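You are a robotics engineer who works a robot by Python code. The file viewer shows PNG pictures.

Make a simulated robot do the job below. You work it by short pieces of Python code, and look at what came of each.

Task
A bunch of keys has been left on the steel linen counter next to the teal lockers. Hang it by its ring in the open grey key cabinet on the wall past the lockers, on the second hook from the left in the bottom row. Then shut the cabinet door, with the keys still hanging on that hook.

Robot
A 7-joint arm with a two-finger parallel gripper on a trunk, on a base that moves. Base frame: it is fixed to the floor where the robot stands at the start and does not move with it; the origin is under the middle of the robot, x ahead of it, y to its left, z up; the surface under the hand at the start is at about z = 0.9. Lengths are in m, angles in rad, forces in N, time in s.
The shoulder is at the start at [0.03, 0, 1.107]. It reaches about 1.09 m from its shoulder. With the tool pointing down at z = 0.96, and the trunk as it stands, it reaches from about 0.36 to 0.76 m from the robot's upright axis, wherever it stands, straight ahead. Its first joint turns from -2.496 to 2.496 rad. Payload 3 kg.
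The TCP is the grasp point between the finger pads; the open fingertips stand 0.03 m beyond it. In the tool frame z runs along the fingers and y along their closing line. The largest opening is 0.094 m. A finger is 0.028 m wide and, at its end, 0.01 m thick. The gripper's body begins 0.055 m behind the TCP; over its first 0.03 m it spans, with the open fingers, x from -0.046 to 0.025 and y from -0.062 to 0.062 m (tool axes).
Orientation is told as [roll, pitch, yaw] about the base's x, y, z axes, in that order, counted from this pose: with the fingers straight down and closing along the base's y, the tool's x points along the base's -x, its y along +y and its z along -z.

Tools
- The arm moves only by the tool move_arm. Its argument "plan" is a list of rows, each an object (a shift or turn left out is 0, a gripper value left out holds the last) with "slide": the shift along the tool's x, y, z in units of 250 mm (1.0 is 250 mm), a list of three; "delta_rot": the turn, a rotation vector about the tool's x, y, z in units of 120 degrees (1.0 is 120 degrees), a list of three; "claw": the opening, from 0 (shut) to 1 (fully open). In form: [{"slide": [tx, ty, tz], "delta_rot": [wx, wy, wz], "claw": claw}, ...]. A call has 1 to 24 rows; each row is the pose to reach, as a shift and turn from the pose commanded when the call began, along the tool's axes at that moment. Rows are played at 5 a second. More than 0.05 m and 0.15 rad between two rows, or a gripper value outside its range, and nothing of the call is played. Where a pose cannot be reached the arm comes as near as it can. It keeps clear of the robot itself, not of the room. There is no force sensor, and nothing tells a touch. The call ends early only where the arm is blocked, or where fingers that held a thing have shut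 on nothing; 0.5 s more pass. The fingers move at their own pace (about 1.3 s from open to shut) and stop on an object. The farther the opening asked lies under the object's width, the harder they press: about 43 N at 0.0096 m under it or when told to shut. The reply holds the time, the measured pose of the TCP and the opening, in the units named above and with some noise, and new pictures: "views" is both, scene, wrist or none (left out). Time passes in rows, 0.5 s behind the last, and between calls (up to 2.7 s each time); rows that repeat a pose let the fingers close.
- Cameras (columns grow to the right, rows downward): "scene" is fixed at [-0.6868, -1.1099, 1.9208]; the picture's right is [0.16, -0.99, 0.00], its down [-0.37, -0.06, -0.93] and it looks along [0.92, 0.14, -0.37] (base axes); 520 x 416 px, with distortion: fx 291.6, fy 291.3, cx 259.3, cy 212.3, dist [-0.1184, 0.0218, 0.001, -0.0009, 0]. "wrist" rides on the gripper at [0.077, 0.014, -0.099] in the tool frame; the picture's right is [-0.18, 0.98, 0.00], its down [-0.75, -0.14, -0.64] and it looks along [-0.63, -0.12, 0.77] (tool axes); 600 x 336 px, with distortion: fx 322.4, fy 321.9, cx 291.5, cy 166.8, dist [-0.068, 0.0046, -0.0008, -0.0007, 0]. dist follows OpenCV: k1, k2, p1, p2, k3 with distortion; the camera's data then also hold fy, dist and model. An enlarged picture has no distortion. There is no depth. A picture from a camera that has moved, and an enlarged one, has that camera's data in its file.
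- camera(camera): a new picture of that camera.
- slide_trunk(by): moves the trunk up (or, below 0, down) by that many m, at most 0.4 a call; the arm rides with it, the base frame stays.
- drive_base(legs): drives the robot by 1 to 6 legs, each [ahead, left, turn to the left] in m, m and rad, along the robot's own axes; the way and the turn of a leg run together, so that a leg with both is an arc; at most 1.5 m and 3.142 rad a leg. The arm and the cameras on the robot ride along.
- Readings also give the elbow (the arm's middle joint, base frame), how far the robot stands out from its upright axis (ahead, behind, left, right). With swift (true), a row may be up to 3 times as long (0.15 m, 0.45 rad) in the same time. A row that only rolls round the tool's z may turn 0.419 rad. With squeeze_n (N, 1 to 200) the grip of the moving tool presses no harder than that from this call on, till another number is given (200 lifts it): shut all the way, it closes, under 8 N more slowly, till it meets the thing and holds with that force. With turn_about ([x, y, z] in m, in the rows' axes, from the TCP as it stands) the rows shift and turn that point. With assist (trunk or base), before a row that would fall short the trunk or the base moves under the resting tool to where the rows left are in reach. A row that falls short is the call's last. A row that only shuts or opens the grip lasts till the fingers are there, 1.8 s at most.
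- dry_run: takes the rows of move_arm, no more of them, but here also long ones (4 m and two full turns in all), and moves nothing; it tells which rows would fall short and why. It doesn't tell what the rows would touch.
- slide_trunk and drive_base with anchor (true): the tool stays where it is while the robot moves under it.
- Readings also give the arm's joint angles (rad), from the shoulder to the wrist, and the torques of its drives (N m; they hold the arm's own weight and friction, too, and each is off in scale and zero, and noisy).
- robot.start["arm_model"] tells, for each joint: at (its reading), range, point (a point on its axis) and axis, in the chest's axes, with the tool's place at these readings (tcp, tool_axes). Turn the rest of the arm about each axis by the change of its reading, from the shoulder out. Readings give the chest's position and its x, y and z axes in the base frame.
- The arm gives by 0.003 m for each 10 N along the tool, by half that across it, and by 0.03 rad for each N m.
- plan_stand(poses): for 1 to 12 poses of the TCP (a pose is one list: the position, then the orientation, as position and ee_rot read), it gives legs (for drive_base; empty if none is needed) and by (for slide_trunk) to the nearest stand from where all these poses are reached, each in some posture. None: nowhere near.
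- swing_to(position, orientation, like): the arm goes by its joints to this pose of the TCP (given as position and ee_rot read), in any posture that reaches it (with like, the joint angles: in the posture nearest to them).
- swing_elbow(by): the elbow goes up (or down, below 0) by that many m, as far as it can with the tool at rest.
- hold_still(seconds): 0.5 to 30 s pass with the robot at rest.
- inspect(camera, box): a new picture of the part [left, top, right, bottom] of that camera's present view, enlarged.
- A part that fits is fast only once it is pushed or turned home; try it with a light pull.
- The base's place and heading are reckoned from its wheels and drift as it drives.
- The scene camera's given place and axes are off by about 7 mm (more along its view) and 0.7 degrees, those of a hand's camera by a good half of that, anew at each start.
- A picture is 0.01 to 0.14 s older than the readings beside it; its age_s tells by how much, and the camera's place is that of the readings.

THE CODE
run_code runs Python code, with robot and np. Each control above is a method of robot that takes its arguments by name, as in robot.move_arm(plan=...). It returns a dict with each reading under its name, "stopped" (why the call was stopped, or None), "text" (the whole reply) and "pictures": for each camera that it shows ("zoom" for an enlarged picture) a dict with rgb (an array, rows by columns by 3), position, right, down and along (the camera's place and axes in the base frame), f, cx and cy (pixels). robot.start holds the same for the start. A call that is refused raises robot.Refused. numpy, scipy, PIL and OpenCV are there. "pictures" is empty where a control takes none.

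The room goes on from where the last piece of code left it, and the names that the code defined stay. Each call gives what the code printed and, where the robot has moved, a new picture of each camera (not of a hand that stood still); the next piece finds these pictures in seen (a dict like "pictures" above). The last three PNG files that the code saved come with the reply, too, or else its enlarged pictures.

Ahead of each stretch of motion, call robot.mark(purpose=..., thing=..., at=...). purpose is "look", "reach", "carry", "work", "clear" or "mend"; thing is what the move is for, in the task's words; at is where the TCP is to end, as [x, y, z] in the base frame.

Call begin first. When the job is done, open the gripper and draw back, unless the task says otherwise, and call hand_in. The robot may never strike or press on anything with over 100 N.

Request:
begin()

```text
The code runs in /workdir/runs/start0.
time: 0.0
position: [0.5548, -0.1208, 1.1598]
ee_rot: [0.0, 0.0, 0.001]
gripper_width: 0.0938
joint angles: [0.206, 0.209, 0.019, 0.358, -0.035, 0.361, -0.213]
joint torques: [0.17, -17.44, 1.01, -4.56, 0.0, 0.05, -0.18]
elbow: [0.373, -0.0823, 1.5314]
trunk travel left (down, up): [-0.199, 0.191]
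robot x, y, heading: [0.0028, 0.0019, 0.002]
stands out: [0.616, 0.265, 0.237, 0.235]
chest position: [0.0025, -0.0004, 1.1922]
chest axes: [[1.0, 0.0, -0.0024], [0.0, 1.0, 0.0002], [0.0024, -0.0002, 1.0]]
at 0 s; pictures: scene, wrist
```

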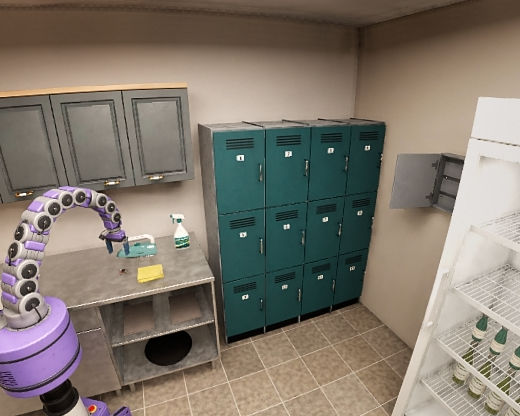

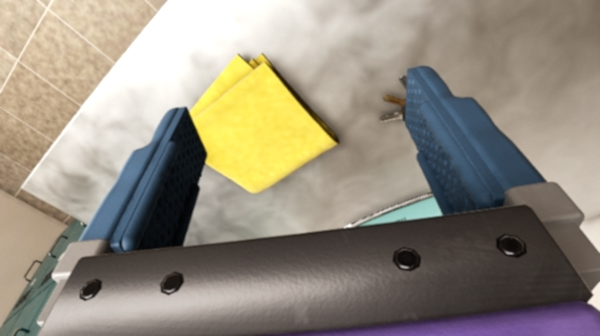

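```python
import numpy as np, cv2
from PIL import Image
s=robot.start
print({k:v for k,v in s.items() if k not in('pictures','text')})
for k,p in s['pictures'].items():
    print(k,{a:b for a,b in p.items() if a!='rgb'})
z1=robot.inspect(camera='scene',box=[90,235,170,299])
z2=robot.inspect(camera='scene',box=[380,140,480,220])
z3=robot.inspect(camera='wrist',box=[350,60,470,140])
for z in (z1,z2,z3):
    print(z['pictures'].keys())
    p=z['pictures']['zoom']; print({a:b for a,b in p.items() if a!='rgb'},p['rgb'].shape)
```

```text
{'stopped': None, 'time': 0.0, 'position': [0.5548, -0.1208, 1.1598], 'ee_rot': [0.0, 0.0, 0.001], 'gripper_width': 0.0938, 'joint angles': [0.206, 0.209, 0.019, 0.358, -0.035, 0.361, -0.213], 'joint torques': [0.17, -17.44, 1.01, -4.56, 0.0, 0.05, -0.18], 'elbow': [0.373, -0.0823, 1.5314], 'trunk travel left (down, up)': [-0.199, 0.191], 'robot x, y, heading': [0.0028, 0.0019, 0.002], 'stands out': [0.616, 0.265, 0.237, 0.235], 'chest position': [0.0025, -0.0004, 1.1922], 'chest axes': [[1.0, 0.0, -0.0024], [0.0, 1.0, 0.0002], [0.0024, -0.0002, 1.0]], 'arm_model': {'at': [0.20647, 0.20892, 0.01902, 0.35709, -0.03456, 0.36181, -0.21276], 'range': [[-2.46091, 2.46091], [-0.41888, 0.64577], [-0.62832, 0.62832], [-0.29671, 0.64577], [-2.86234, 2.86234], [-0.68068, 0.68068], [-3.00197, 3.00197]], 'point': [[0.0273, 0.0002, -0.0841], [0.0677, -0.0083, 0.1301], [0.1454, -0.026, 0.2407], [0.3692, -0.0813, 0.341], [0.4283, -0.094, 0.3094], [0.5492, -0.1201, 0.1666], [0.5494, -0.1201, 0.1066]], 'axis': [[0.0024, -0.0002, -1.0], [0.6151, 2.9363, 0.001], [1.5885, -0.3324, -1.1688], [0.9065, 3.8939, 0.1246], [0.8662, -0.1868, -0.4634], [0.6334, 2.9324, 0.0018], [0.0037, -0.0002, -1.0]], 'slides': [False, False, False, False, False, False, False], 'tcp':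 [0.5499, -0.1201, -0.0284], 'tool_axes': [[-1.0, 0.0, -0.0037], [0.0, 1.0, -0.0002], [0.0037, -0.0002, -1.0]]}}
scene {'position': array([-0.6868, -1.1099,  1.9208]), 'right': array([ 0.1553, -0.9879,  0.    ]), 'down': array([-0.367 , -0.0577, -0.9284]), 'along': array([ 0.9171,  0.1442, -0.3715]), 'f': 291.6, 'cx': 259.3, 'cy': 212.3, 'fy': 291.3, 'dist': array([-0.1184,  0.0218,  0.001 , -0.0009,  0.    ]), 'model': 'radial', 'age_s': 0.036}
wrist {'position': array([ 0.4771, -0.1045,  1.2584]), 'right': array([0.1834, 0.983 , 0.    ]), 'down': array([ 0.7547, -0.1408,  0.6407]), 'along': array([ 0.6298, -0.1175, -0.7677]), 'f': 322.4, 'cx': 291.5, 'cy': 166.8, 'fy': 321.9, 'dist': array([-0.068 ,  0.0046, -0.0008, -0.0007,  0.    ]), 'model': 'radial', 'age_s': 0.046}
dict_keys(['zoom'])
{'position': array([-0.6868, -1.1099,  1.9208]), 'right': array([ 0.1553, -0.9879,  0.    ]), 'down': array([-0.367 , -0.0577, -0.9284]), 'along': array([ 0.9171,  0.1442, -0.3715]), 'f': 1729.5, 'cx': 1055.3, 'cy': -129.9, 'age_s': 0.036} (417, 520, 3)
dict_keys(['zoom'])
{'position': array([-0.6868, -1.1099,  1.9208]), 'right': array([ 0.1553, -0.9879,  0.    ]), 'down': array([-0.367 , -0.0577, -0.9284]), 'along': array([ 0.9171,  0.1442, -0.3715]), 'f': 1303.5, 'cx': -551.5, 'cy': 366.5, 'age_s': 0.036} (417, 520, 3)
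dict_keys(['zoom'])
{'position': array([ 0.4771, -0.1045,  1.2584]), 'right': array([0.1834, 0.983 , 0.    ]), 'down': array([ 0.7547, -0.1408,  0.6407]), 'along': array([ 0.6298, -0.1175, -0.7677]), 'f': 1285.9, 'cx': -184.0, 'cy': 439.2, 'age_s': 0.046} (332, 600, 3)
at 0 s; pictures: 002_zoom.png, 003_zoom.png, 004_zoom.png
```

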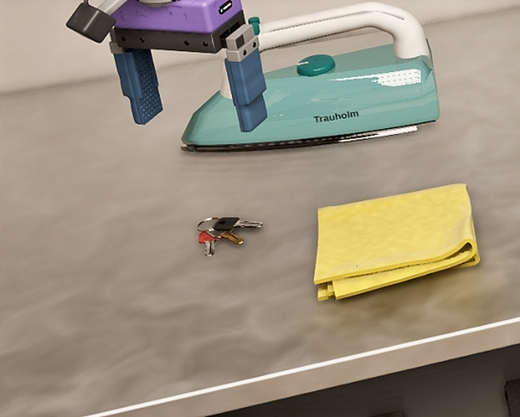

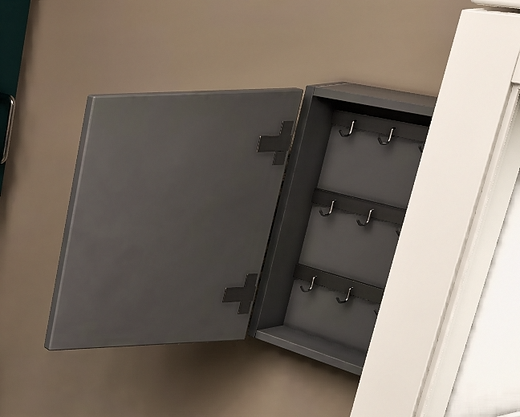

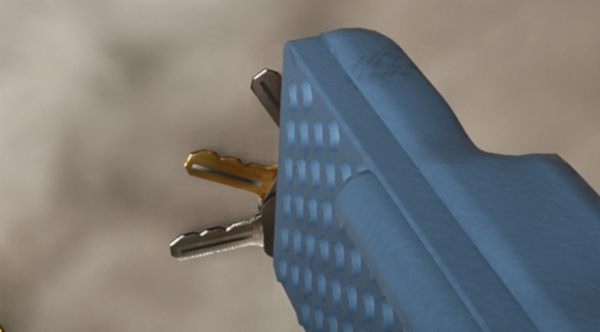

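```python
def zoom(cam,box):
    z=robot.inspect(camera=cam,box=box)
    return z['pictures']['zoom']
def ray(p,u,v):
    if 'dist' in p and p['dist'] is not None:
        K=np.array([[p['f'],0,p['cx']],[0,p.get('fy',p['f']),p['cy']],[0,0,1]])
        x,y=cv2.undistortPointsIter(np.array([[[u,v]]],float),K,np.array(p['dist']),None,None,(3,100,1e-9))[0,0]
    else:
        x,y=(u-p['cx'])/p['f'],(v-p['cy'])/p['f']
    d=np.array(p['right'])*x+np.array(p['down'])*y+np.array(p['along'])
    return np.array(p['position']),d/np.linalg.norm(d)
def proj(p,X):
    X=np.atleast_2d(X)-np.array(p['position'])
    c=np.stack([X@p['right'],X@p['down'],X@p['along']],1)
    K=np.array([[p['f'],0,p['cx']],[0,p.get('fy',p['f']),p['cy']],[0,0,1]])
    return cv2.projectPoints(c,np.zeros(3),np.zeros(3),K,np.array(p.get('dist',np.zeros(5)),float))[0][:,0]
def onz(p,u,v,z):
    o,d=ray(p,u,v); return o+d*(z-o[2])/d[2]
def onplane(p,u,v,P,n):
    o,d=ray(p,u,v); return o+d*((np.array(P)-o)@n)/(d@n)
def tri(rs):
    A=np.zeros((3,3));b=np.zeros(3)
    for o,d in rs:
        M=np.eye(3)-np.outer(d,d);A+=M;b+=M@o
    X=np.linalg.solve(A,b)
    return X,[np.linalg.norm(np.cross(X-o,d)) for o,d in rs]
zk=zoom('scene',[113,262,133,278])
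zc=zoom('scene',[425,180,465,212])
zr=zoom('scene',[260,208,520,416])
Z1=z1['pictures']['zoom'];Z2=z2['pictures']['zoom'];Z3=z3['pictures']['zoom']
print(tri([ray(Z1,262,224),ray(Z3,170,248)]))
print(tri([ray(Z1,243,242),ray(Z3,185,161)]))
print(tri([ray(Z1,210,255),ray(Z3,260,72)]))
S=s['pictures']['scene'];W=s['pictures']['wrist']
for n,uv in dict(lockerL=(226,345),lockerR=(359,303),wall1=(411,347),fridge=(392,415),counterleg=(220,366)).items(): print(n,onz(S,*uv,0))
for n,uv in dict(cornerFR=(213,278),front=(66,309),back=(193,233)).items(): print(n,onz(S,*uv,0.9))
print(onz(W,20,188,0.9),onz(W,168,0,0.9))
```

```text
(array([ 0.72482099, -0.03233501,  0.8885638 ]), [np.float64(0.004520243376364975), np.float64(0.004520243376365106)])
(array([ 0.6955881 , -0.02727404,  0.88487982]), [np.float64(0.005273842462266072), np.float64(0.005273842462266366)])
(array([ 0.66965715, -0.00536267,  0.88426892]), [np.float64(0.0060140403961581705), np.float64(0.006014040396158059)])
lockerL [ 1.04892571 -0.55458037  0.        ]
lockerR [ 1.77034152 -1.7455963   0.        ]
wall1 [ 1.22518919e+00 -2.10957625e+00 -2.22044605e-16]
fridge [ 5.94206367e-01 -1.80701222e+00  2.22044605e-16]
counterleg [ 0.83339805 -0.56263622  0.        ]
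cornerFR [ 0.73043303 -0.60318596  0.9       ]
front [0.30107976 0.08956767 0.9       ]
back [ 1.30747273 -0.25648459  0.9       ]
[ 0.73501105 -0.59923228  0.9       ] [ 0.52744144 -0.24329743  0.9       ]
at 0 s; pictures: 005_zoom.png, 006_zoom.png, 007_zoom.png
```

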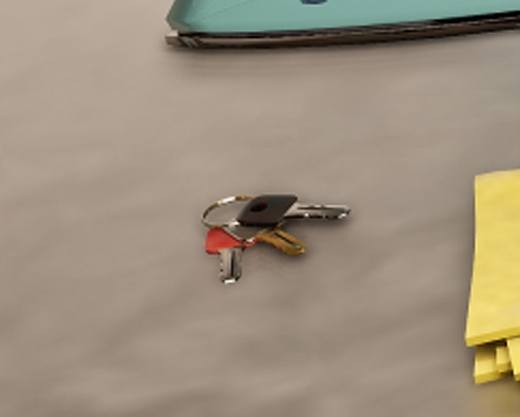

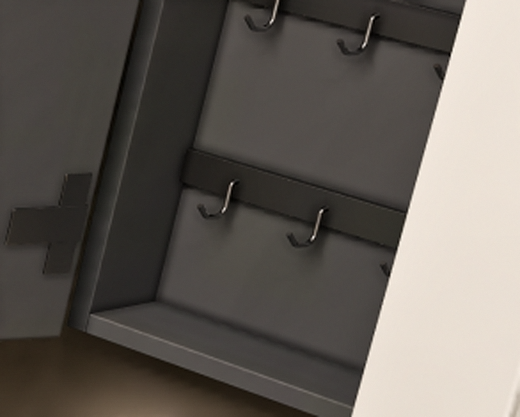

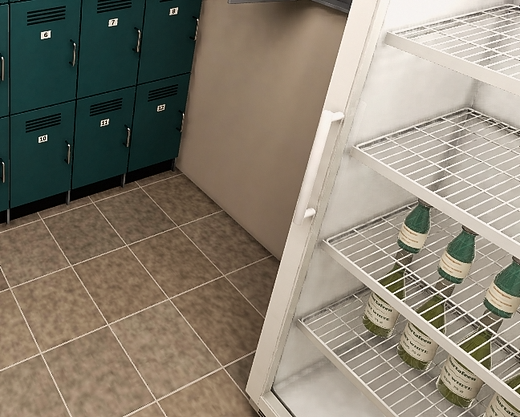

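```python
from scipy.spatial.transform import Rotation as Rot, Slerp
np.set_printoptions(precision=4,suppress=True)
R0=np.diag([-1.,1,-1])
def Rof(e): return Rot.from_euler('xyz',e).as_matrix()@R0
def eof(R): return Rot.from_matrix(R@R0.T).as_euler('xyz')
for z in (0.885,0.9):
    print('z',z)
    for n,uv in dict(black=(350,212),brass=(304,251),red=(230,282),ringL=(202,219),ringFar=(240,197),ringNear=(240,240),blackhole=(258,208)).items(): print(n,onz(zk,*uv,z))
    for n,uv in dict(black=(170,248),brass=(185,161),red=(260,72)).items(): print(' w',n,onz(Z3,*uv,z))
# tool-frame camera
Rs=Rof(s['ee_rot']);Ps=np.array(s['position'])
print(Rs.T@(W['position']-Ps),Rs.T@W['right'],Rs.T@W['down'],Rs.T@W['along'])
# floor top view
def topview(p,z,x0,x1,y0,y1,res):
    xs=np.arange(x1,x0,-res);ys=np.arange(y1,y0,-res)
    X,Y=np.meshgrid(xs,ys,indexing='ij')
    P=np.stack([X.ravel(),Y.ravel(),np.full(X.size,z)],1)
    uv=proj(p,P).astype(np.float32)
    c=(P-p['position']);dd=c@p['along']
    bad=(dd<0.01)|(np.hypot(c@p['right'],c@p['down'])/np.maximum(dd,1e-6)>1.5)
    uv[bad]=-10
    uv=uv.reshape(X.shape+(2,))
    return cv2.remap(p['rgb'],uv[...,0],uv[...,1],cv2.INTER_CUBIC)
im=topview(S,0,-0.5,2.2,-2.6,0.6,0.004)
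for x in np.arange(-0.5,2.2,0.5):
    r=int((2.2-x)/0.004);cv2.line(im,(0,r),(799,r),(255,255,0),1);cv2.putText(im,'x%.1f'%x,(2,r-2),0,0.4,(255,255,0))
for y in np.arange(-2.5,0.6,0.5):
    c=int((0.6-y)/0.004);cv2.line(im,(c,0),(c,699),(255,255,0),1);cv2.putText(im,'y%.1f'%y,(c+2,12),0,0.4,(255,255,0))
Image.fromarray(im).save('floor.png')
Image.fromarray(topview(zk,0.9,0.6,0.76,-0.08,0.08,0.0003)).save('keys_top.png')
for n,uv in dict(w0=(181,172),w1=(279,260),fr=(250,402),fr2=(262,415),t0=(0,375),t1=(272,257),t2=(0,292),t3=(220,210),t4=(90,195),t5=(249,400)).items(): print(n,onz(zr,*uv,0))
```

```text
z 0.885
black [ 0.7342 -0.0309  0.885 ]
brass [ 0.7011 -0.0284  0.885 ]
red [ 0.6728 -0.0094  0.885 ]
ringL [0.7179 0.0347 0.885 ]
ringFar [0.7378 0.0282 0.885 ]
ringNear [0.7047 0.0065 0.885 ]
blackhole [0.7306 0.0141 0.885 ]
 w black [ 0.7229 -0.0292  0.885 ]
 w brass [ 0.691  -0.0241  0.885 ]
 w red [ 0.6647 -0.0015  0.885 ]
z 0.9
black [ 0.7136 -0.0466  0.9   ]
brass [ 0.681  -0.0441  0.9   ]
red [ 0.6532 -0.0254  0.9   ]
ringL [0.6976 0.0181 0.9   ]
ringFar [0.7172 0.0117 0.9   ]
ringNear [ 0.6846 -0.0097  0.9   ]
blackhole [ 0.71   -0.0022  0.9   ]
 w black [ 0.713  -0.0322  0.9   ]
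 w brass [ 0.6824 -0.0274  0.9   ]
 w red [ 0.6572 -0.0057  0.9   ]
[ 0.0777  0.0164 -0.0986] [-0.1844  0.9828  0.    ] [-0.7546 -0.1416 -0.6407] [-0.6297 -0.1181  0.7677]
w0 [ 1.7561 -1.7794  0.    ]
w1 [ 1.2001 -2.1168  0.    ]
fr [ 0.5499 -1.8039  0.    ]
fr2 [ 0.5134 -1.8321  0.    ]
t0 [ 0.5031 -0.9272  0.    ]
t1 [ 1.2128 -2.0907  0.    ]
t2 [ 0.8386 -0.8753  0.    ]
t3 [ 1.4834 -1.9263  0.    ]
t4 [ 1.489  -1.2637  0.    ]
t5 [ 0.5561 -1.8024  0.    ]
at 0 s; pictures: floor.png, keys_top.png
```

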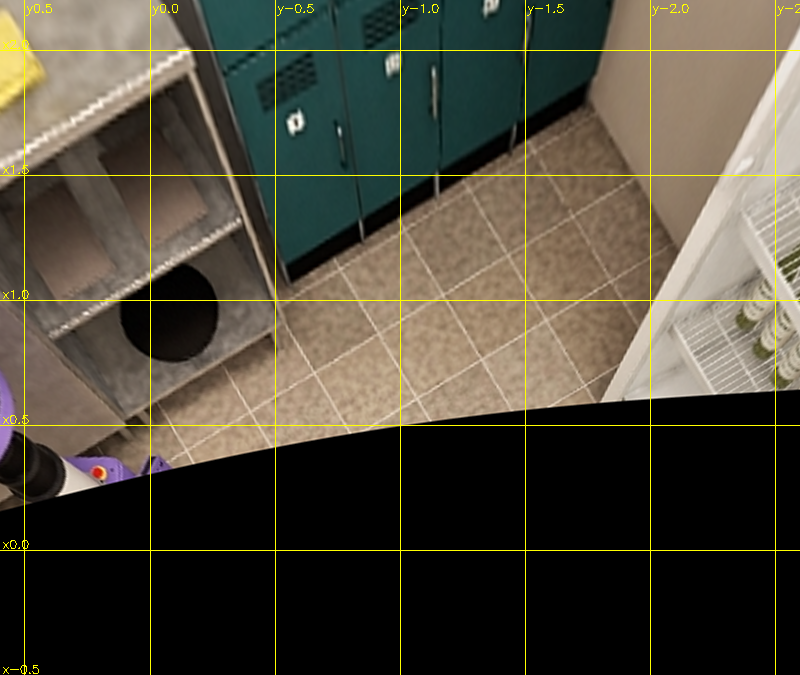

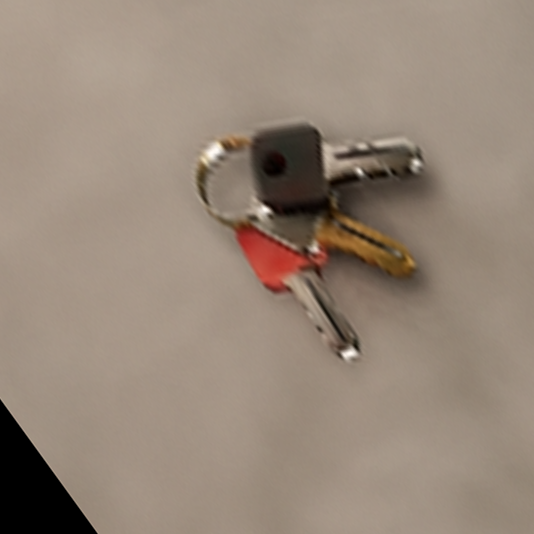

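```python
cmdP=np.array(s['position'],float);cmdR=Rof(s['ee_rot']);cmdC=1.0
LOG=[]
def rows_for(poses):
    out=[]
    for P,R,c in poses:
        r={'slide':(cmdR.T@(np.array(P)-cmdP)/0.25).tolist(),'delta_rot':(Rot.from_matrix(cmdR.T@R).as_rotvec()/np.radians(120)).tolist()}
        if c is not None: r['claw']=float(c)
        out.append(r)
    return out
def ease(n,k=0.6):
    t=np.arange(1,n+1)/n
    return (1-k)*t+k*(3*t*t-2*t**3)
def seg(P,R,c=None,step=0.04,astep=0.13,n=None,P0=None,Rs=None,c0=None):
    P0=cmdP if P0 is None else np.array(P0);Rs=cmdR if Rs is None else Rs;c0=cmdC if c0 is None else c0
    P=np.array(P,float);rv=Rot.from_matrix(Rs.T@R).as_rotvec()
    if n is None: n=max(1,int(np.ceil(1.3*max(np.linalg.norm(P-P0)/step,np.linalg.norm(rv)/astep))))
    return [(P0+(P-P0)*t,Rs@Rot.from_rotvec(rv*t).as_matrix(),None if c is None else c0+(c-c0)*t) for t in ease(n)]
def show(r):
    for k in ('stopped','time','position','ee_rot','gripper_width','joint angles','joint torques','elbow','robot x, y, heading','trunk travel left (down, up)','stands out'): print(k,r.get(k))
def play(poses,**kw):
    global cmdP,cmdR,cmdC
    r=robot.move_arm(plan=rows_for(poses),**kw)
    cmdP=np.array(poses[-1][0],float);cmdR=poses[-1][1]
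    cs=[p[2] for p in poses if p[2] is not None]
    if cs: cmdC=cs[-1]
    LOG.append(r);show(r)
    print('err',np.array(r['position'])-cmdP,Rot.from_matrix(Rof(r['ee_rot'])@cmdR.T).as_rotvec())
    return r
def dry(poses):
    r=robot.dry_run(plan=rows_for(poses));print(r['text']);return r
Rg=Rof([0,0,np.radians(60)])
P1=np.array([0.685,-0.015,1.01])
path=seg(P1,Rg,0.7)
d=dry(path+[(np.array([0.705,0.018,0.925]),Rg,None)])
```

```text
every row is in reach
at 0 s; pictures: scene, wrist
```

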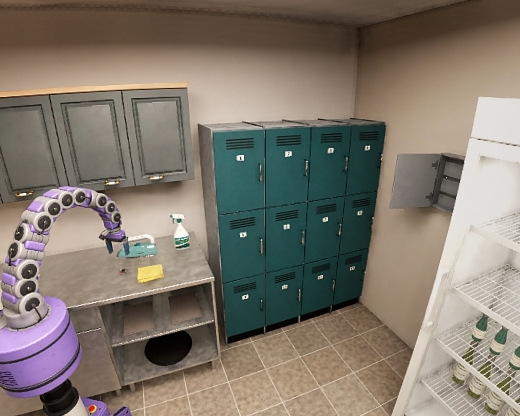

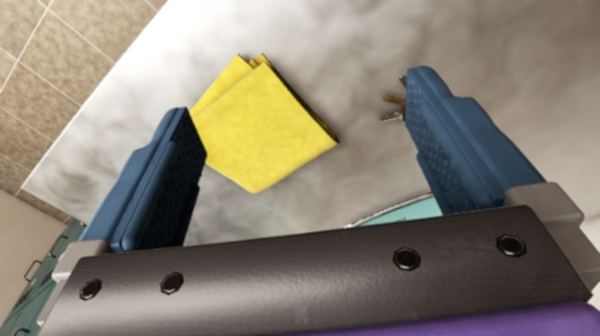

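```python
th=np.radians(31);U=np.array([np.cos(th),np.sin(th),0]);V=np.array([np.sin(th),-np.cos(th),0])
for u in (0.6,0.65,0.7): print(u,onplane(S,186,179,U*u,U),onplane(S,186,179,U*u,U)@V,onplane(S,3,203,U*u,U))
print(onz(S,213,278,0.9)@V,onz(S,213,278,0.9)@U,onz(S,193,233,0.9)@U)
fL0=zoom('wrist',[120,90,260,190]);fR0=zoom('wrist',[360,50,500,150])
```

```text
0.6 [ 0.9404 -0.4001  1.4533] 0.827318366387542 [0.4256 0.4567 1.4391]
0.65 [ 0.9866 -0.38    1.44  ] 0.8338419954493923 [0.4572 0.5012 1.4254]
0.7 [ 1.0328 -0.3598  1.4267] 0.8403656245112424 [0.4887 0.5457 1.4118]
0.8932321047341338 0.3154395738037794 0.9886235388422143
at 0 s; pictures: 010_zoom.png, 011_zoom.png
```

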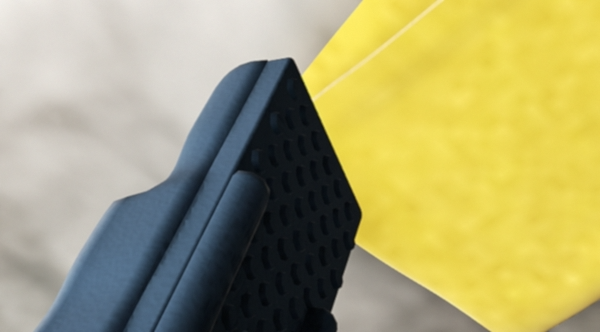

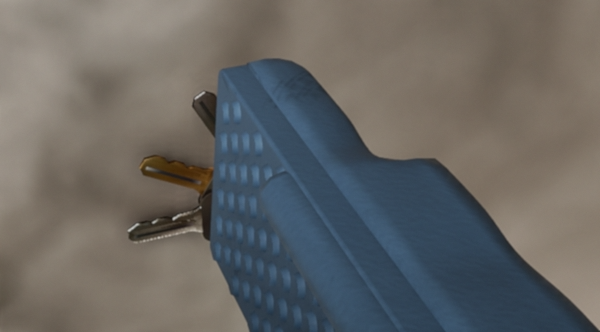

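```python
cl0=zoom('wrist',[180,40,360,200])
robot.mark(purpose='reach',thing='bunch of keys',at=[0.705,0.018,0.928])
r1=play(path,views='wrist')
W1=r1['pictures']['wrist']
```

```text
stopped None
time 3.4
position [0.6845, -0.0132, 1.0126]
ee_rot [0.005, 0.002, 1.043]
gripper_width 0.066
joint angles [-0.014, 0.391, 0.028, 0.211, -0.023, 0.375, -1.072]
joint torques [0.33, -21.39, 0.87, -4.76, -0.01, 0.0, -0.2]
elbow [0.4939, -0.011, 1.3784]
robot x, y, heading [0.0028, 0.0019, 0.002]
trunk travel left (down, up) [-0.199, 0.191]
stands out [0.739, 0.265, 0.238, 0.235]
err [-0.0005  0.0018  0.0026] [ 0.0008  0.0053 -0.0042]
at 3 s; pictures: scene, wrist, 012_zoom.png
```

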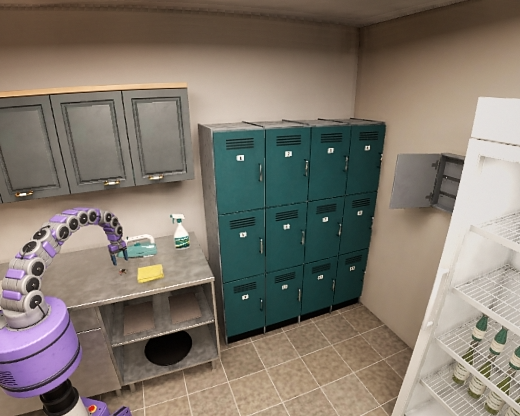

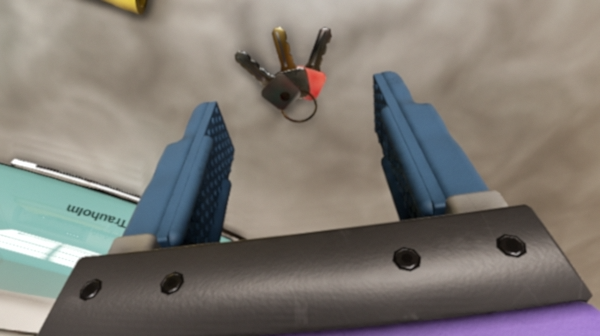

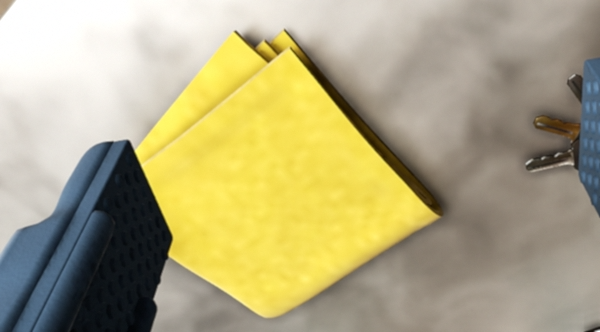

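```python
k1=zoom('wrist',[190,15,390,127]);k1b=zoom('wrist',[240,64,350,126]);sc1=zoom('scene',[95,232,155,280])
for p in (W1,k1,k1b): print(p['position'],p['along'],p['f'])
```

```text
[ 0.6333 -0.0729  1.1105] [ 0.4168  0.4877 -0.767 ] 322.4
[ 0.6333 -0.0729  1.1105] [ 0.4168  0.4877 -0.767 ] 927.1
[ 0.6333 -0.0729  1.1105] [ 0.4168  0.4877 -0.767 ] 1700.3
at 3 s; pictures: 015_zoom.png, 016_zoom.png, 017_zoom.png
```

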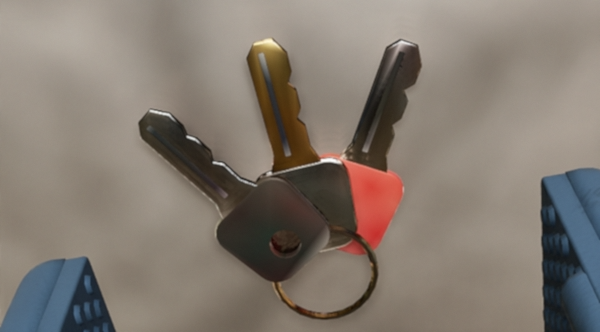

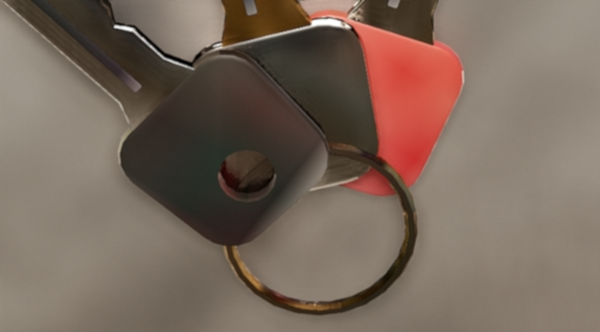

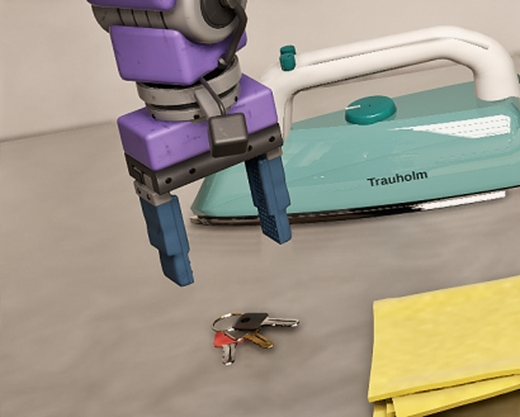

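```python
for n,a,b in (('black',(144,116),(170,249)),('brass',(262,41),(185,161)),('red',(407,41),(259,73))):
    print(n,tri([ray(k1,*a),ray(Z3,*b)]))
print('cloth',tri([ray(W1,140,13),ray(cl0,442,214)]))
def planeview(p,O,ex,ey,w,h,res):
    a=(np.arange(int(w/res))-int(w/res)/2)*res;b=(np.arange(int(h/res))-int(h/res)/2)*res
    A,B=np.meshgrid(a,b);P=np.array(O)+A.ravel()[:,None]*ex+B.ravel()[:,None]*ey
    uv=proj(p,P).astype(np.float32).reshape(A.shape+(2,))
    return cv2.remap(p['rgb'],uv[...,0],uv[...,1],cv2.INTER_CUBIC)
def grid(im,res,st=0.01,col=(0,255,255)):
    im=im.copy();h,w=im.shape[:2];ov=im.copy()
    for i in range(-40,41):
        c=int(round(w/2+i*st/res));r=int(round(h/2+i*st/res))
        cv2.line(ov,(c,0),(c,h),col,1);cv2.line(ov,(0,r),(w,r),col,1)
    im=cv2.addWeighted(im,0.7,ov,0.3,0)
    for i in range(-40,41):
        c=int(round(w/2+i*st/res));r=int(round(h/2+i*st/res))
        cv2.putText(im,'%d'%round(i*st*1000),(c+2,12),0,0.4,col);cv2.putText(im,'%d'%round(i*st*1000),(2,r-2),0,0.4,col)
    return im
zr_=0.903
pts=np.array([onz(k1b,*uv,zr_) for uv in [(232,252),(255,286),(315,308),(370,293),(403,255),(410,215),(388,172),(340,148)]])
def circ(q):
    A=np.c_[2*q,np.ones(len(q))];x=np.linalg.lstsq(A,(q**2).sum(1),rcond=None)[0];r=np.sqrt(x[2]+x[0]**2+x[1]**2);return x[:2],r,np.linalg.norm(q-x[:2],axis=1)-r
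c,rr,res=circ(pts[:,:2]);print(c,rr,res)
C=np.r_[c,zr_]
im=planeview(k1,C,Rg[:,1],-Rg[:,0],0.14,0.14,0.00018);Image.fromarray(grid(im,0.00018)).save('top1.png')
# fingertip corners in tool frame
Rm=Rof(r1['ee_rot']);Pm=np.array(r1['position'])
for n,p,uv,y,P_,R_ in (('L+',fL0,(292,58),-0.047,Ps,Rs),('L-',fL0,(361,213),-0.047,Ps,Rs),('R+',fR0,(219,69),0.047,Ps,Rs),('R-',fR0,(211,254),0.047,Ps,Rs),('L+',k1,(87,257),-0.033,Pm,Rm),('R+',k1,(542,178),0.033,Pm,Rm)):
    print(n,R_.T@(onplane(p,*uv,P_+R_[:,2]*0.03,R_[:,2])-P_))
print(Rm.T@(W1['position']-Pm))
```

```text
black (array([ 0.7081, -0.0363,  0.9082]), [np.float64(0.002419953234233397), np.float64(0.0024199532342333747)])
brass (array([ 0.6783, -0.0311,  0.907 ]), [np.float64(0.002149531688079918), np.float64(0.0021495316880799364)])
red (array([ 0.6561, -0.0092,  0.9017]), [np.float64(0.0026302254136863763), np.float64(0.0026302254136863104)])
cloth (array([ 0.7234, -0.0905,  0.9259]), [np.float64(0.0021589896873338106), np.float64(0.002158989687333598)])
[0.705  0.0192] 0.0125571567235911 [-0.      0.0001  0.     -0.     -0.0001  0.0001  0.0001 -0.0001]
L+ [ 0.0158 -0.0436  0.03  ]
L- [-0.0117 -0.0437  0.03  ]
R+ [0.016  0.0542 0.03  ]
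R- [-0.0128  0.0543  0.03  ]
L+ [ 0.0154 -0.031   0.03  ]
R+ [0.0157 0.038  0.03  ]
[ 0.0776  0.0147 -0.0977]
at 3 s; pictures: top1.png
```

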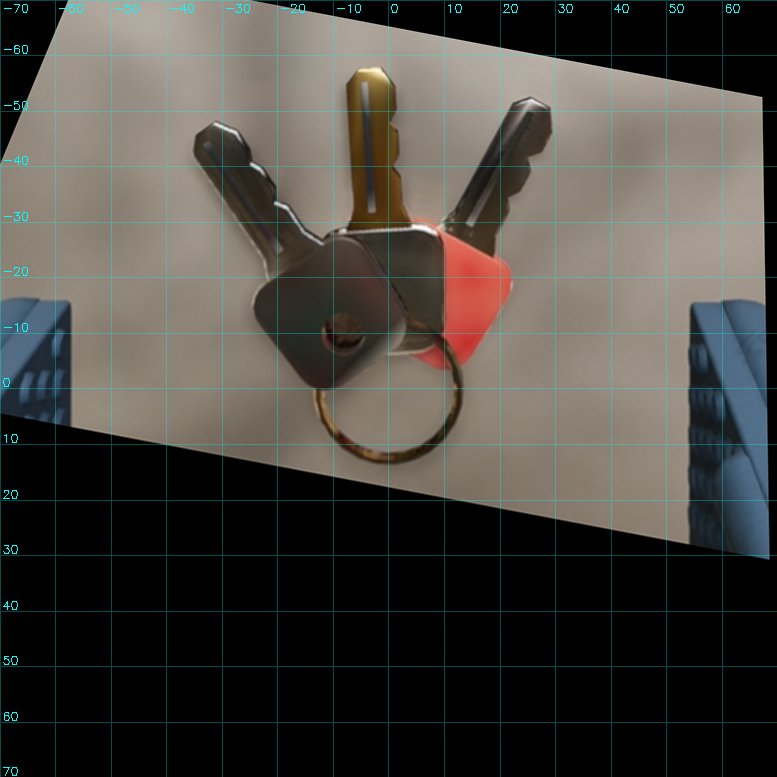

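```python
q=robot.camera(camera='wrist');print(q.keys());print(q['text'])
print(d.keys())
rs=[robot.camera(camera='wrist') for i in range(6)]
for q in rs: print(q.get('position'),q.get('ee_rot'),q.get('gripper_width'),q.get('joint torques'),q['pictures']['wrist']['position'],q['pictures']['wrist']['right'])
fL1=zoom('wrist',[150,85,290,185]);fR1=zoom('wrist',[320,55,460,155])
```

```text
dict_keys(['stopped', 'text', 'taken', 'pictures'])
taken
dict_keys(['stopped', 'text', 'every row is in reach', 'pictures'])
None None None None [ 0.6333 -0.0729  1.1105] [-0.7583  0.6518  0.0024]
None None None None [ 0.6333 -0.0729  1.1105] [-0.7583  0.6518  0.0024]
None None None None [ 0.6333 -0.0729  1.1105] [-0.7583  0.6518  0.0024]
None None None None [ 0.6333 -0.0729  1.1105] [-0.7583  0.6518  0.0024]
None None None None [ 0.6333 -0.0729  1.1105] [-0.7583  0.6518  0.0024]
None None None None [ 0.6333 -0.0729  1.1105] [-0.7583  0.6518  0.0024]
at 3 s; pictures: 025_zoom.png, 026_zoom.png
```

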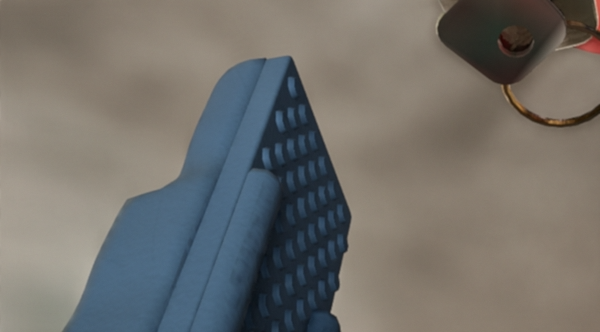

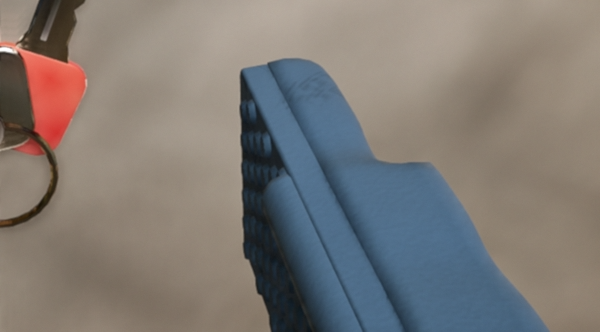

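```python
from scipy.optimize import least_squares
def camR(p):
    M=np.stack([p['right'],p['down'],p['along']],1);u,_,vt=np.linalg.svd(M);return u@vt
MR=Rot.from_matrix([Rs.T@camR(W),Rm.T@camR(W1)]).mean().as_matrix();MP=np.array([0.0773,0.0144,-0.0987])
print(MR)
def toolpose(p):
    R=camR(p)@MR.T;return np.array(p['position'])-R@MP,R
def fix(p,dl=None):
    dl=DL if dl is None else dl
    P,R=toolpose(p);q=dict(p);Rc=R@MR@Rot.from_rotvec(dl[3:6]).as_matrix()
    q['position']=P+R@(MP+dl[:3]);q['right'],q['down'],q['along']=Rc.T;q['tP']=P;q['tR']=R
    return q
fobs=[(fL0,(292,58),1,-1,0.094),(fL0,(361,213),-1,-1,0.094),(fR0,(219,69),1,1,0.094),(fR0,(211,254),-1,1,0.094),
      (fL1,(290,56),1,-1,0.066),(fL1,(351,216),-1,-1,0.066),(fR1,(241,69),1,1,0.066),(fR1,(245,252),-1,1,0.066)]
pobs={'black':[(k1,(144,116)),(Z3,(170,249))],'brass':[(k1,(262,41)),(Z3,(185,161))],'red':[(k1,(407,41)),(Z3,(259,73))]}
def BA():
    names=list(pobs)
    X0=[tri([ray(p,*uv) for p,uv in pobs[n]])[0] for n in names]
    def f(x,v=False):
        dl=x[:6];b,hw,tz=x[6:9];r=list(dl[:3]/0.004)+list(dl[3:]/0.007)+[(b-0.0005)/0.0005,(hw-0.0137)/0.0005,(tz-0.03)/0.0004]
        for p,uv,sx,sy,w in fobs:
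            q=fix(p,dl);X=q['tP']+q['tR']@np.array([sx*hw,sy*(w/2+b),tz]);e=(proj(q,X)[0]-uv)/p['f'];r+=list(e/0.0015)
            if v:print('f',e*150)
        for i,n in enumerate(names):
            for p,uv in pobs[n]:
                q=fix(p,dl);X=x[9+3*i:12+3*i];e=(proj(q,X)[0]-uv)/p['f']*((X-q['position'])@q['along']);r+=list(e/(0.0003+0.001*np.linalg.norm(X-q['position'])))
                if v:print(n,e*1000)
        return np.array(r)
    o=least_squares(f,np.r_[np.zeros(6),0.0005,0.014,0.03,np.ravel(X0)],x_scale=0.001)
    f(o.x,True);sd=np.sqrt(np.diag(np.linalg.inv(o.jac.T@o.jac)))
    print('dl',o.x[:9],sd[:9],o.cost)
    for i,n in enumerate(names):print(n,o.x[9+3*i:12+3*i],sd[9+3*i:12+3*i])
    return o.x[:6],{n:o.x[9+3*i:12+3*i] for i,n in enumerate(names)}
DL,KP=BA()
print(toolpose(W)[0],eof(toolpose(W)[1]),toolpose(W1)[0],eof(toolpose(W1)[1]))
```

```text
[[-0.1828 -0.7537 -0.6313]
 [ 0.9832 -0.1394 -0.1182]
 [ 0.0011 -0.6423  0.7665]]
f [-0.107  -0.2646]
f [0.1596 0.2619]
f [0.1064 0.2851]
f [-0.0419 -0.2236]
f [-0.0061 -0.1702]
f [0.0007 0.2706]
f [-0.067   0.1584]
f [-0.0431 -0.3118]
black [0.0316 0.0261]
black [-0.0801  0.0118]
brass [-0.1388 -0.1334]
brass [ 0.3722 -0.0259]
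red [0.0643 0.0833]
red [-0.1938 -0.0172]
dl [-0.003  -0.0028  0.003   0.0006 -0.0037 -0.0028  0.0009  0.0138  0.03  ] [0.001  0.0005 0.001  0.0058 0.0032 0.002  0.0003 0.0001 0.0004] 7.066909613164755
black [ 0.7165 -0.0366  0.8955] [0.0029 0.0011 0.0076]
brass [ 0.6845 -0.0317  0.8972] [0.0014 0.0009 0.0056]
red [ 0.661  -0.01    0.8941] [0.0008 0.001  0.0046]
[ 0.5542 -0.1188  1.1595] [ 0.0014  0.0018 -0.0006] [ 0.6843 -0.0131  1.0117] [0.0036 0.0002 1.0446]
at 3 s; pictures: none, as the robot has not moved
```

```python
q=fix(k1b)
for dz in (-0.004,0,0.004):
    bl=onz(q,119,158,0.900+dz);rd=onz(q,464,73,0.894+dz)
    pts=np.array([onz(q,*uv,0.897+dz) for uv in [(232,252),(255,286),(315,308),(370,293),(403,255),(410,215),(388,172),(340,148)]])
    c,rr,res=circ(pts[:,:2])
    yv=rd-bl;print(bl,rd,(bl+rd)/2,np.linalg.norm(yv),np.degrees(np.arctan2(-yv[0],yv[1])),c,rr)
```

```text
[ 0.7246 -0.0048  0.896 ] [0.6829 0.0185 0.89  ] [0.7037 0.0068 0.893 ] 0.04811185704815171 60.865072903762666 [0.712  0.0226] 0.012982355252233561
[ 0.7229 -0.006   0.9   ] [0.682  0.0168 0.894 ] [0.7025 0.0054 0.897 ] 0.047218509984428274 60.80064746789357 [0.7106 0.0209] 0.012740299926319002
[ 0.7213 -0.0073  0.904 ] [0.6812 0.0151 0.898 ] [0.7012 0.0039 0.901 ] 0.04632550133585105 60.73369613893005 [0.7092 0.0191] 0.01249824460039216
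at 3 s; pictures: none, as the robot has not moved
```

```python
# track the commanded pose from the cleaner camera-based start pose
cmdP=cmdP+(toolpose(W)[0]-np.array(s['position']))
Rg=Rof([0,0,np.radians(61)])
r2=play(seg([0.701,0.003,0.945],Rg,0.7,n=5),views='wrist')
W2=r2['pictures']['wrist'];print(toolpose(W2)[0],eof(toolpose(W2)[1]))
k2=zoom('wrist',[160,0,430,185]);k2b=zoom('wrist',[215,65,375,175]);sc2=zoom('scene',[103,250,143,282])
```

```text
stopped None
time 4.8
position [0.6993, 0.001, 0.948]
ee_rot [0.0, 0.001, 1.061]
gripper_width 0.066
joint angles [-0.024, 0.445, 0.017, 0.18, -0.009, 0.363, -1.066]
joint torques [-0.01, -22.17, 1.29, -5.24, 0.03, 0.08, -0.21]
elbow [0.5117, 0.0002, 1.3198]
robot x, y, heading [0.0028, 0.0019, 0.002]
trunk travel left (down, up) [-0.199, 0.191]
stands out [0.754, 0.265, 0.238, 0.235]
err [-0.0017 -0.002   0.003 ] [-0.0009  0.0005 -0.0037]
[0.6998 0.0028 0.9495] [ 0.0011 -0.0022  1.0605]
at 5 s; pictures: scene, wrist, 028_zoom.png, 029_zoom.png, 030_zoom.png
```

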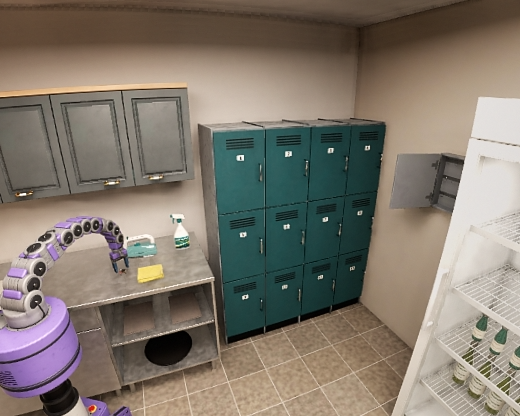

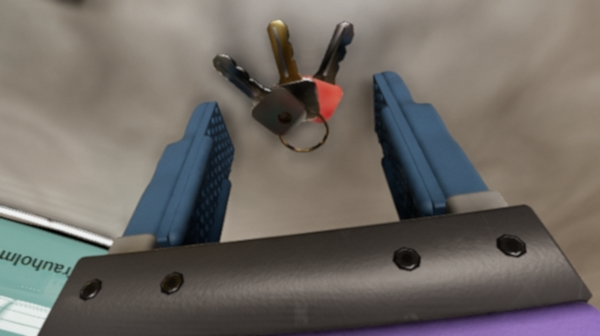

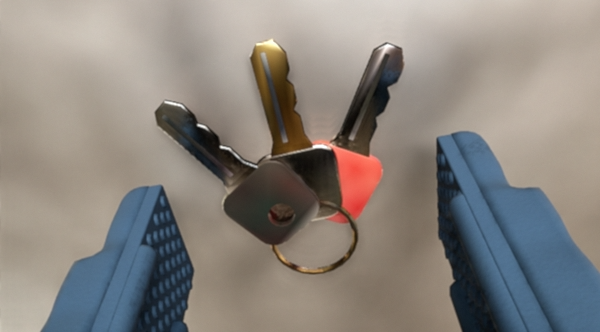

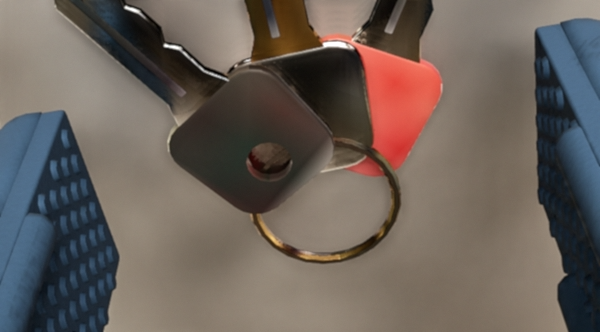

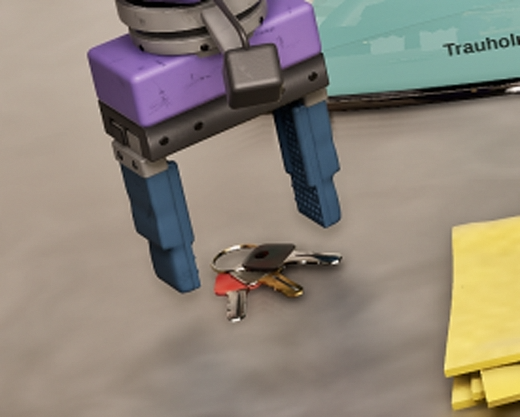

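```python
pobs['black'].append((k2,(160,105)));pobs['brass'].append((k2,(263,41)));pobs['red'].append((k2,(392,44)))
pobs['hole']=[(k1b,(247,175)),(k2b,(269,162))]
DL,KP=BA()
q=fix(k2);P,R=q['tP'],q['tR']
offs=[]
for uv,t in (((201,288),(0.0138,0.0339,0.03)),((326,228),(0.0138,-0.0339,0.03)),((299,213),(-0.0138,-0.0339,0.03))):
    offs.append(np.array(uv)-proj(sc2,P+R@np.array(t))[0])
print(offs,sc2['f']);off=np.mean(offs,0)
for n,a,p,b in (('black',(342,259),k2,(160,105)),('brass',(303,293),k2,(263,41)),('red',(236,320),k2,(392,44)),('hole',(260,255),k2b,(269,162)),('ring',(240,260),k2b,(325,200))):
    X,e=tri([ray(sc2,*(np.array(a)-off)),ray(fix(p),*b)]);print(n,X,R.T@(X-P),e[0])
Image.fromarray(cv2.resize(sc2['rgb'][190:340,150:370],None,fx=4,fy=4,interpolation=cv2.INTER_CUBIC)).save('a.png')
```

```text
f [-0.1374 -0.2596]
f [0.2332 0.2351]
f [0.1223 0.3118]
f [-0.1319 -0.2167]
f [-0.0629 -0.1567]
f [0.0236 0.2526]
f [-0.0043  0.1726]
f [-0.0587 -0.3174]
black [-0.1784  0.2685]
black [0.1326 0.1162]
black [ 0.1399 -0.2709]
brass [-0.3544  0.2784]
brass [ 0.5519 -0.0756]
brass [ 0.1085 -0.3473]
red [-0.0234  0.4507]
red [-0.141 -0.067]
red [ 0.0405 -0.2837]
hole [-0.2166  0.0211]
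hole [ 0.1651 -0.0139]
dl [-0.0014 -0.0029  0.0033 -0.0096 -0.0013 -0.0016  0.001   0.0139  0.03  ] [0.0007 0.0004 0.001  0.0037 0.0023 0.0018 0.0003 0.0001 0.0004] 10.459471355808798
black [ 0.7133 -0.0377  0.9058] [0.0023 0.0009 0.0055]
brass [ 0.6837 -0.0323  0.9041] [0.001  0.0008 0.004 ]
red [ 0.6609 -0.0109  0.9   ] [0.0005 0.0009 0.003 ]
hole [ 0.7047 -0.0004  0.9207] [0.0035 0.0039 0.0089]
[array([18.2169, 16.0249]), array([16.707 , 12.8782]), array([16.5157, 15.5638])] 3444.0
black [ 0.7126 -0.0384  0.9089] [ 0.0297 -0.0313  0.0405] 0.000433231686840487
brass [ 0.6841 -0.0332  0.906 ] [ 0.0392 -0.0039  0.0433] 0.0009339441248836126
red [ 0.6608 -0.0115  0.9031] [0.0316 0.0271 0.0463] 0.00022138633984074694
hole [0.7093 0.0053 0.9094] [-0.0067 -0.0071  0.0401] 0.0005632198479871924
ring [0.7091 0.0186 0.9051] [-0.0182 -0.0004  0.0444] 0.00034912916129010757
at 5 s; pictures: a.png
```

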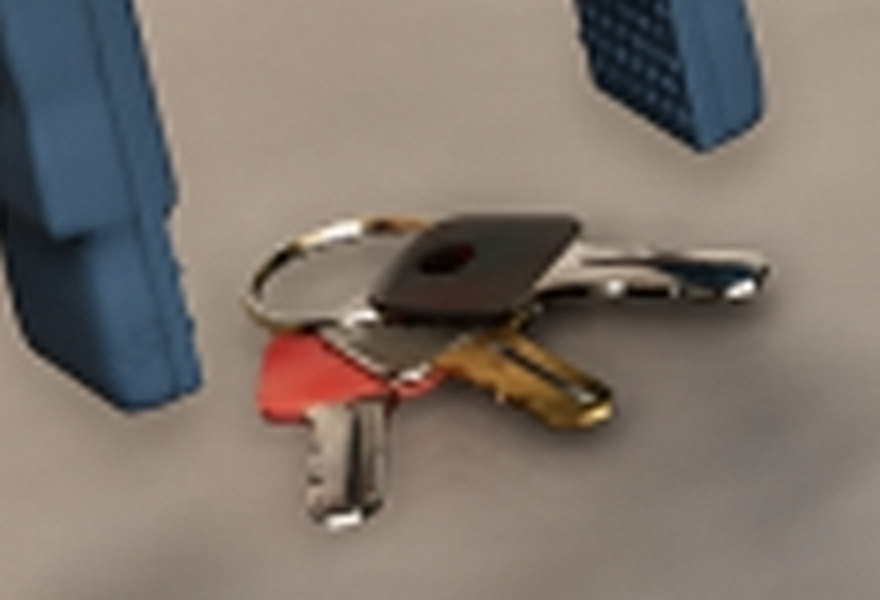

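```python
ims=[]
for z in (0.041,0.046):
    im=grid(planeview(q,P+R[:,2]*z,R[:,1],-R[:,0],0.1,0.1,0.00018),0.00018)
    for x in(-0.014,0.014):cv2.line(im,(0,int(277+x/0.00018)),(555,int(277+x/0.00018)),(255,0,0),1)
    ims.append(im)
Image.fromarray(np.hstack(ims)).save('top2.png')
```

```text
at 5 s; pictures: top2.png
```

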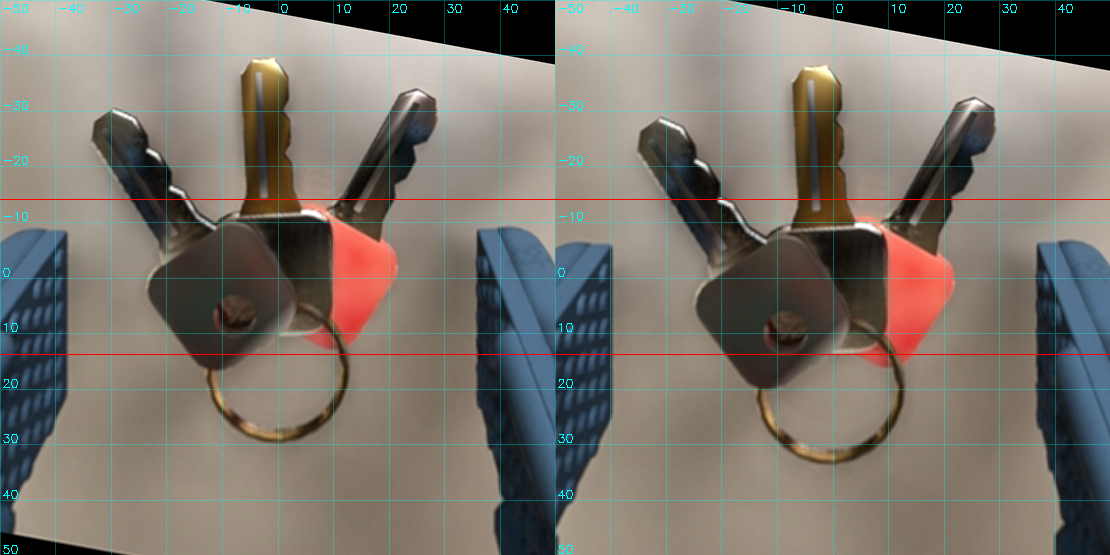

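```python
wallV=onz(zr,181,172,0)@V;print(wallV,onz(zr,279,260,0)@V)
def uvz(X): return np.array([X@U,X@V,X[2]])
for n,uv in dict(h1=(235,182),h2=(325,209),m2=(375,16),backBL=(157,302)).items(): print(n,uvz(onplane(zc,*uv,V*(wallV-0.012),V)))
tgt=P+R@np.array([-0.006,-0.001,0.019]);print(tgt)
Pg=cmdP+R@np.array([-0.006,-0.001,0.0192])
r3=play(seg(Pg,Rg,0.66,n=4),views='wrist')
W3=r3['pictures']['wrist'];print(toolpose(W3)[0],eof(toolpose(W3)[1]))
k3=zoom('wrist',[160,0,430,185]);sc3=zoom('scene',[103,250,143,282])
```

```text
2.4296856963024167 2.432531172322889
h1 [0.0238 2.4177 1.3456]
h2 [-0.0298  2.4177  1.3457]
m2 [-0.0286  2.4177  1.4574]
backBL [0.0512 2.4177 1.2624]
[0.7036 0.0076 0.9305]
stopped None
time 5.8
position [0.7053, 0.0052, 0.9296]
ee_rot [-0.002, 0.001, 1.061]
gripper_width 0.0627
joint angles [-0.028, 0.464, 0.014, 0.162, -0.005, 0.365, -1.059]
joint torques [-0.11, -6.82, 0.43, 3.98, 0.19, -0.56, -0.17]
elbow [0.5188, 0.0053, 1.2998]
robot x, y, heading [0.0029, 0.0019, 0.002]
trunk travel left (down, up) [-0.199, 0.191]
stands out [0.759, 0.265, 0.237, 0.235]
err [ 0.0005 -0.0026  0.0038] [-0.0018 -0.0013 -0.0036]
[0.7054 0.0064 0.9304] [ 0.0022 -0.0011  1.0613]
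at 6 s; pictures: scene, wrist, 033_zoom.png, 034_zoom.png
```

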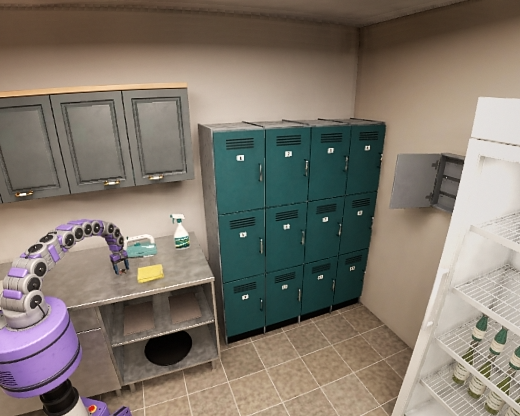

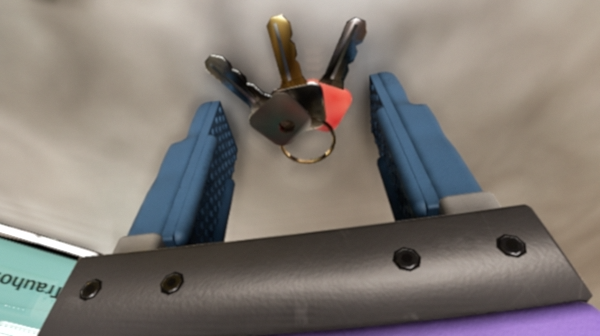

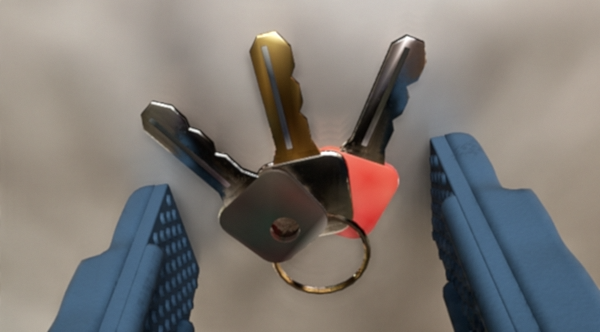

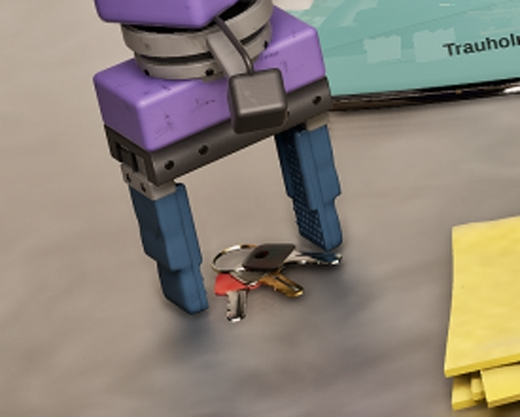

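```python
Pg2=cmdP+np.array([0,0,0.0015])
r4=play([(Pg2,Rg,0.6),(Pg2,Rg,0.0)],squeeze_n=15,views='wrist')
W4=r4['pictures']['wrist'];print(toolpose(W4)[0],eof(toolpose(W4)[1]))
k4=zoom('wrist',[160,0,430,185]);sc4=zoom('scene',[103,250,143,282])
```

```text
stopped None
time 7.3
position [0.7054, 0.0056, 0.9296]
ee_rot [-0.002, 0.001, 1.061]
gripper_width 0.0499
joint angles [-0.028, 0.463, 0.014, 0.164, -0.005, 0.365, -1.058]
joint torques [-0.38, -12.07, 0.45, 2.63, 0.09, 1.76, -0.15]
elbow [0.5188, 0.0053, 1.2998]
robot x, y, heading [0.0028, 0.0019, 0.002]
trunk travel left (down, up) [-0.199, 0.191]
stands out [0.759, 0.265, 0.238, 0.235]
err [ 0.0006 -0.0022  0.0023] [-0.0018 -0.0013 -0.0036]
[0.7055 0.0068 0.9304] [ 0.002  -0.001   1.0605]
at 7 s; pictures: scene, wrist, 037_zoom.png, 038_zoom.png
```

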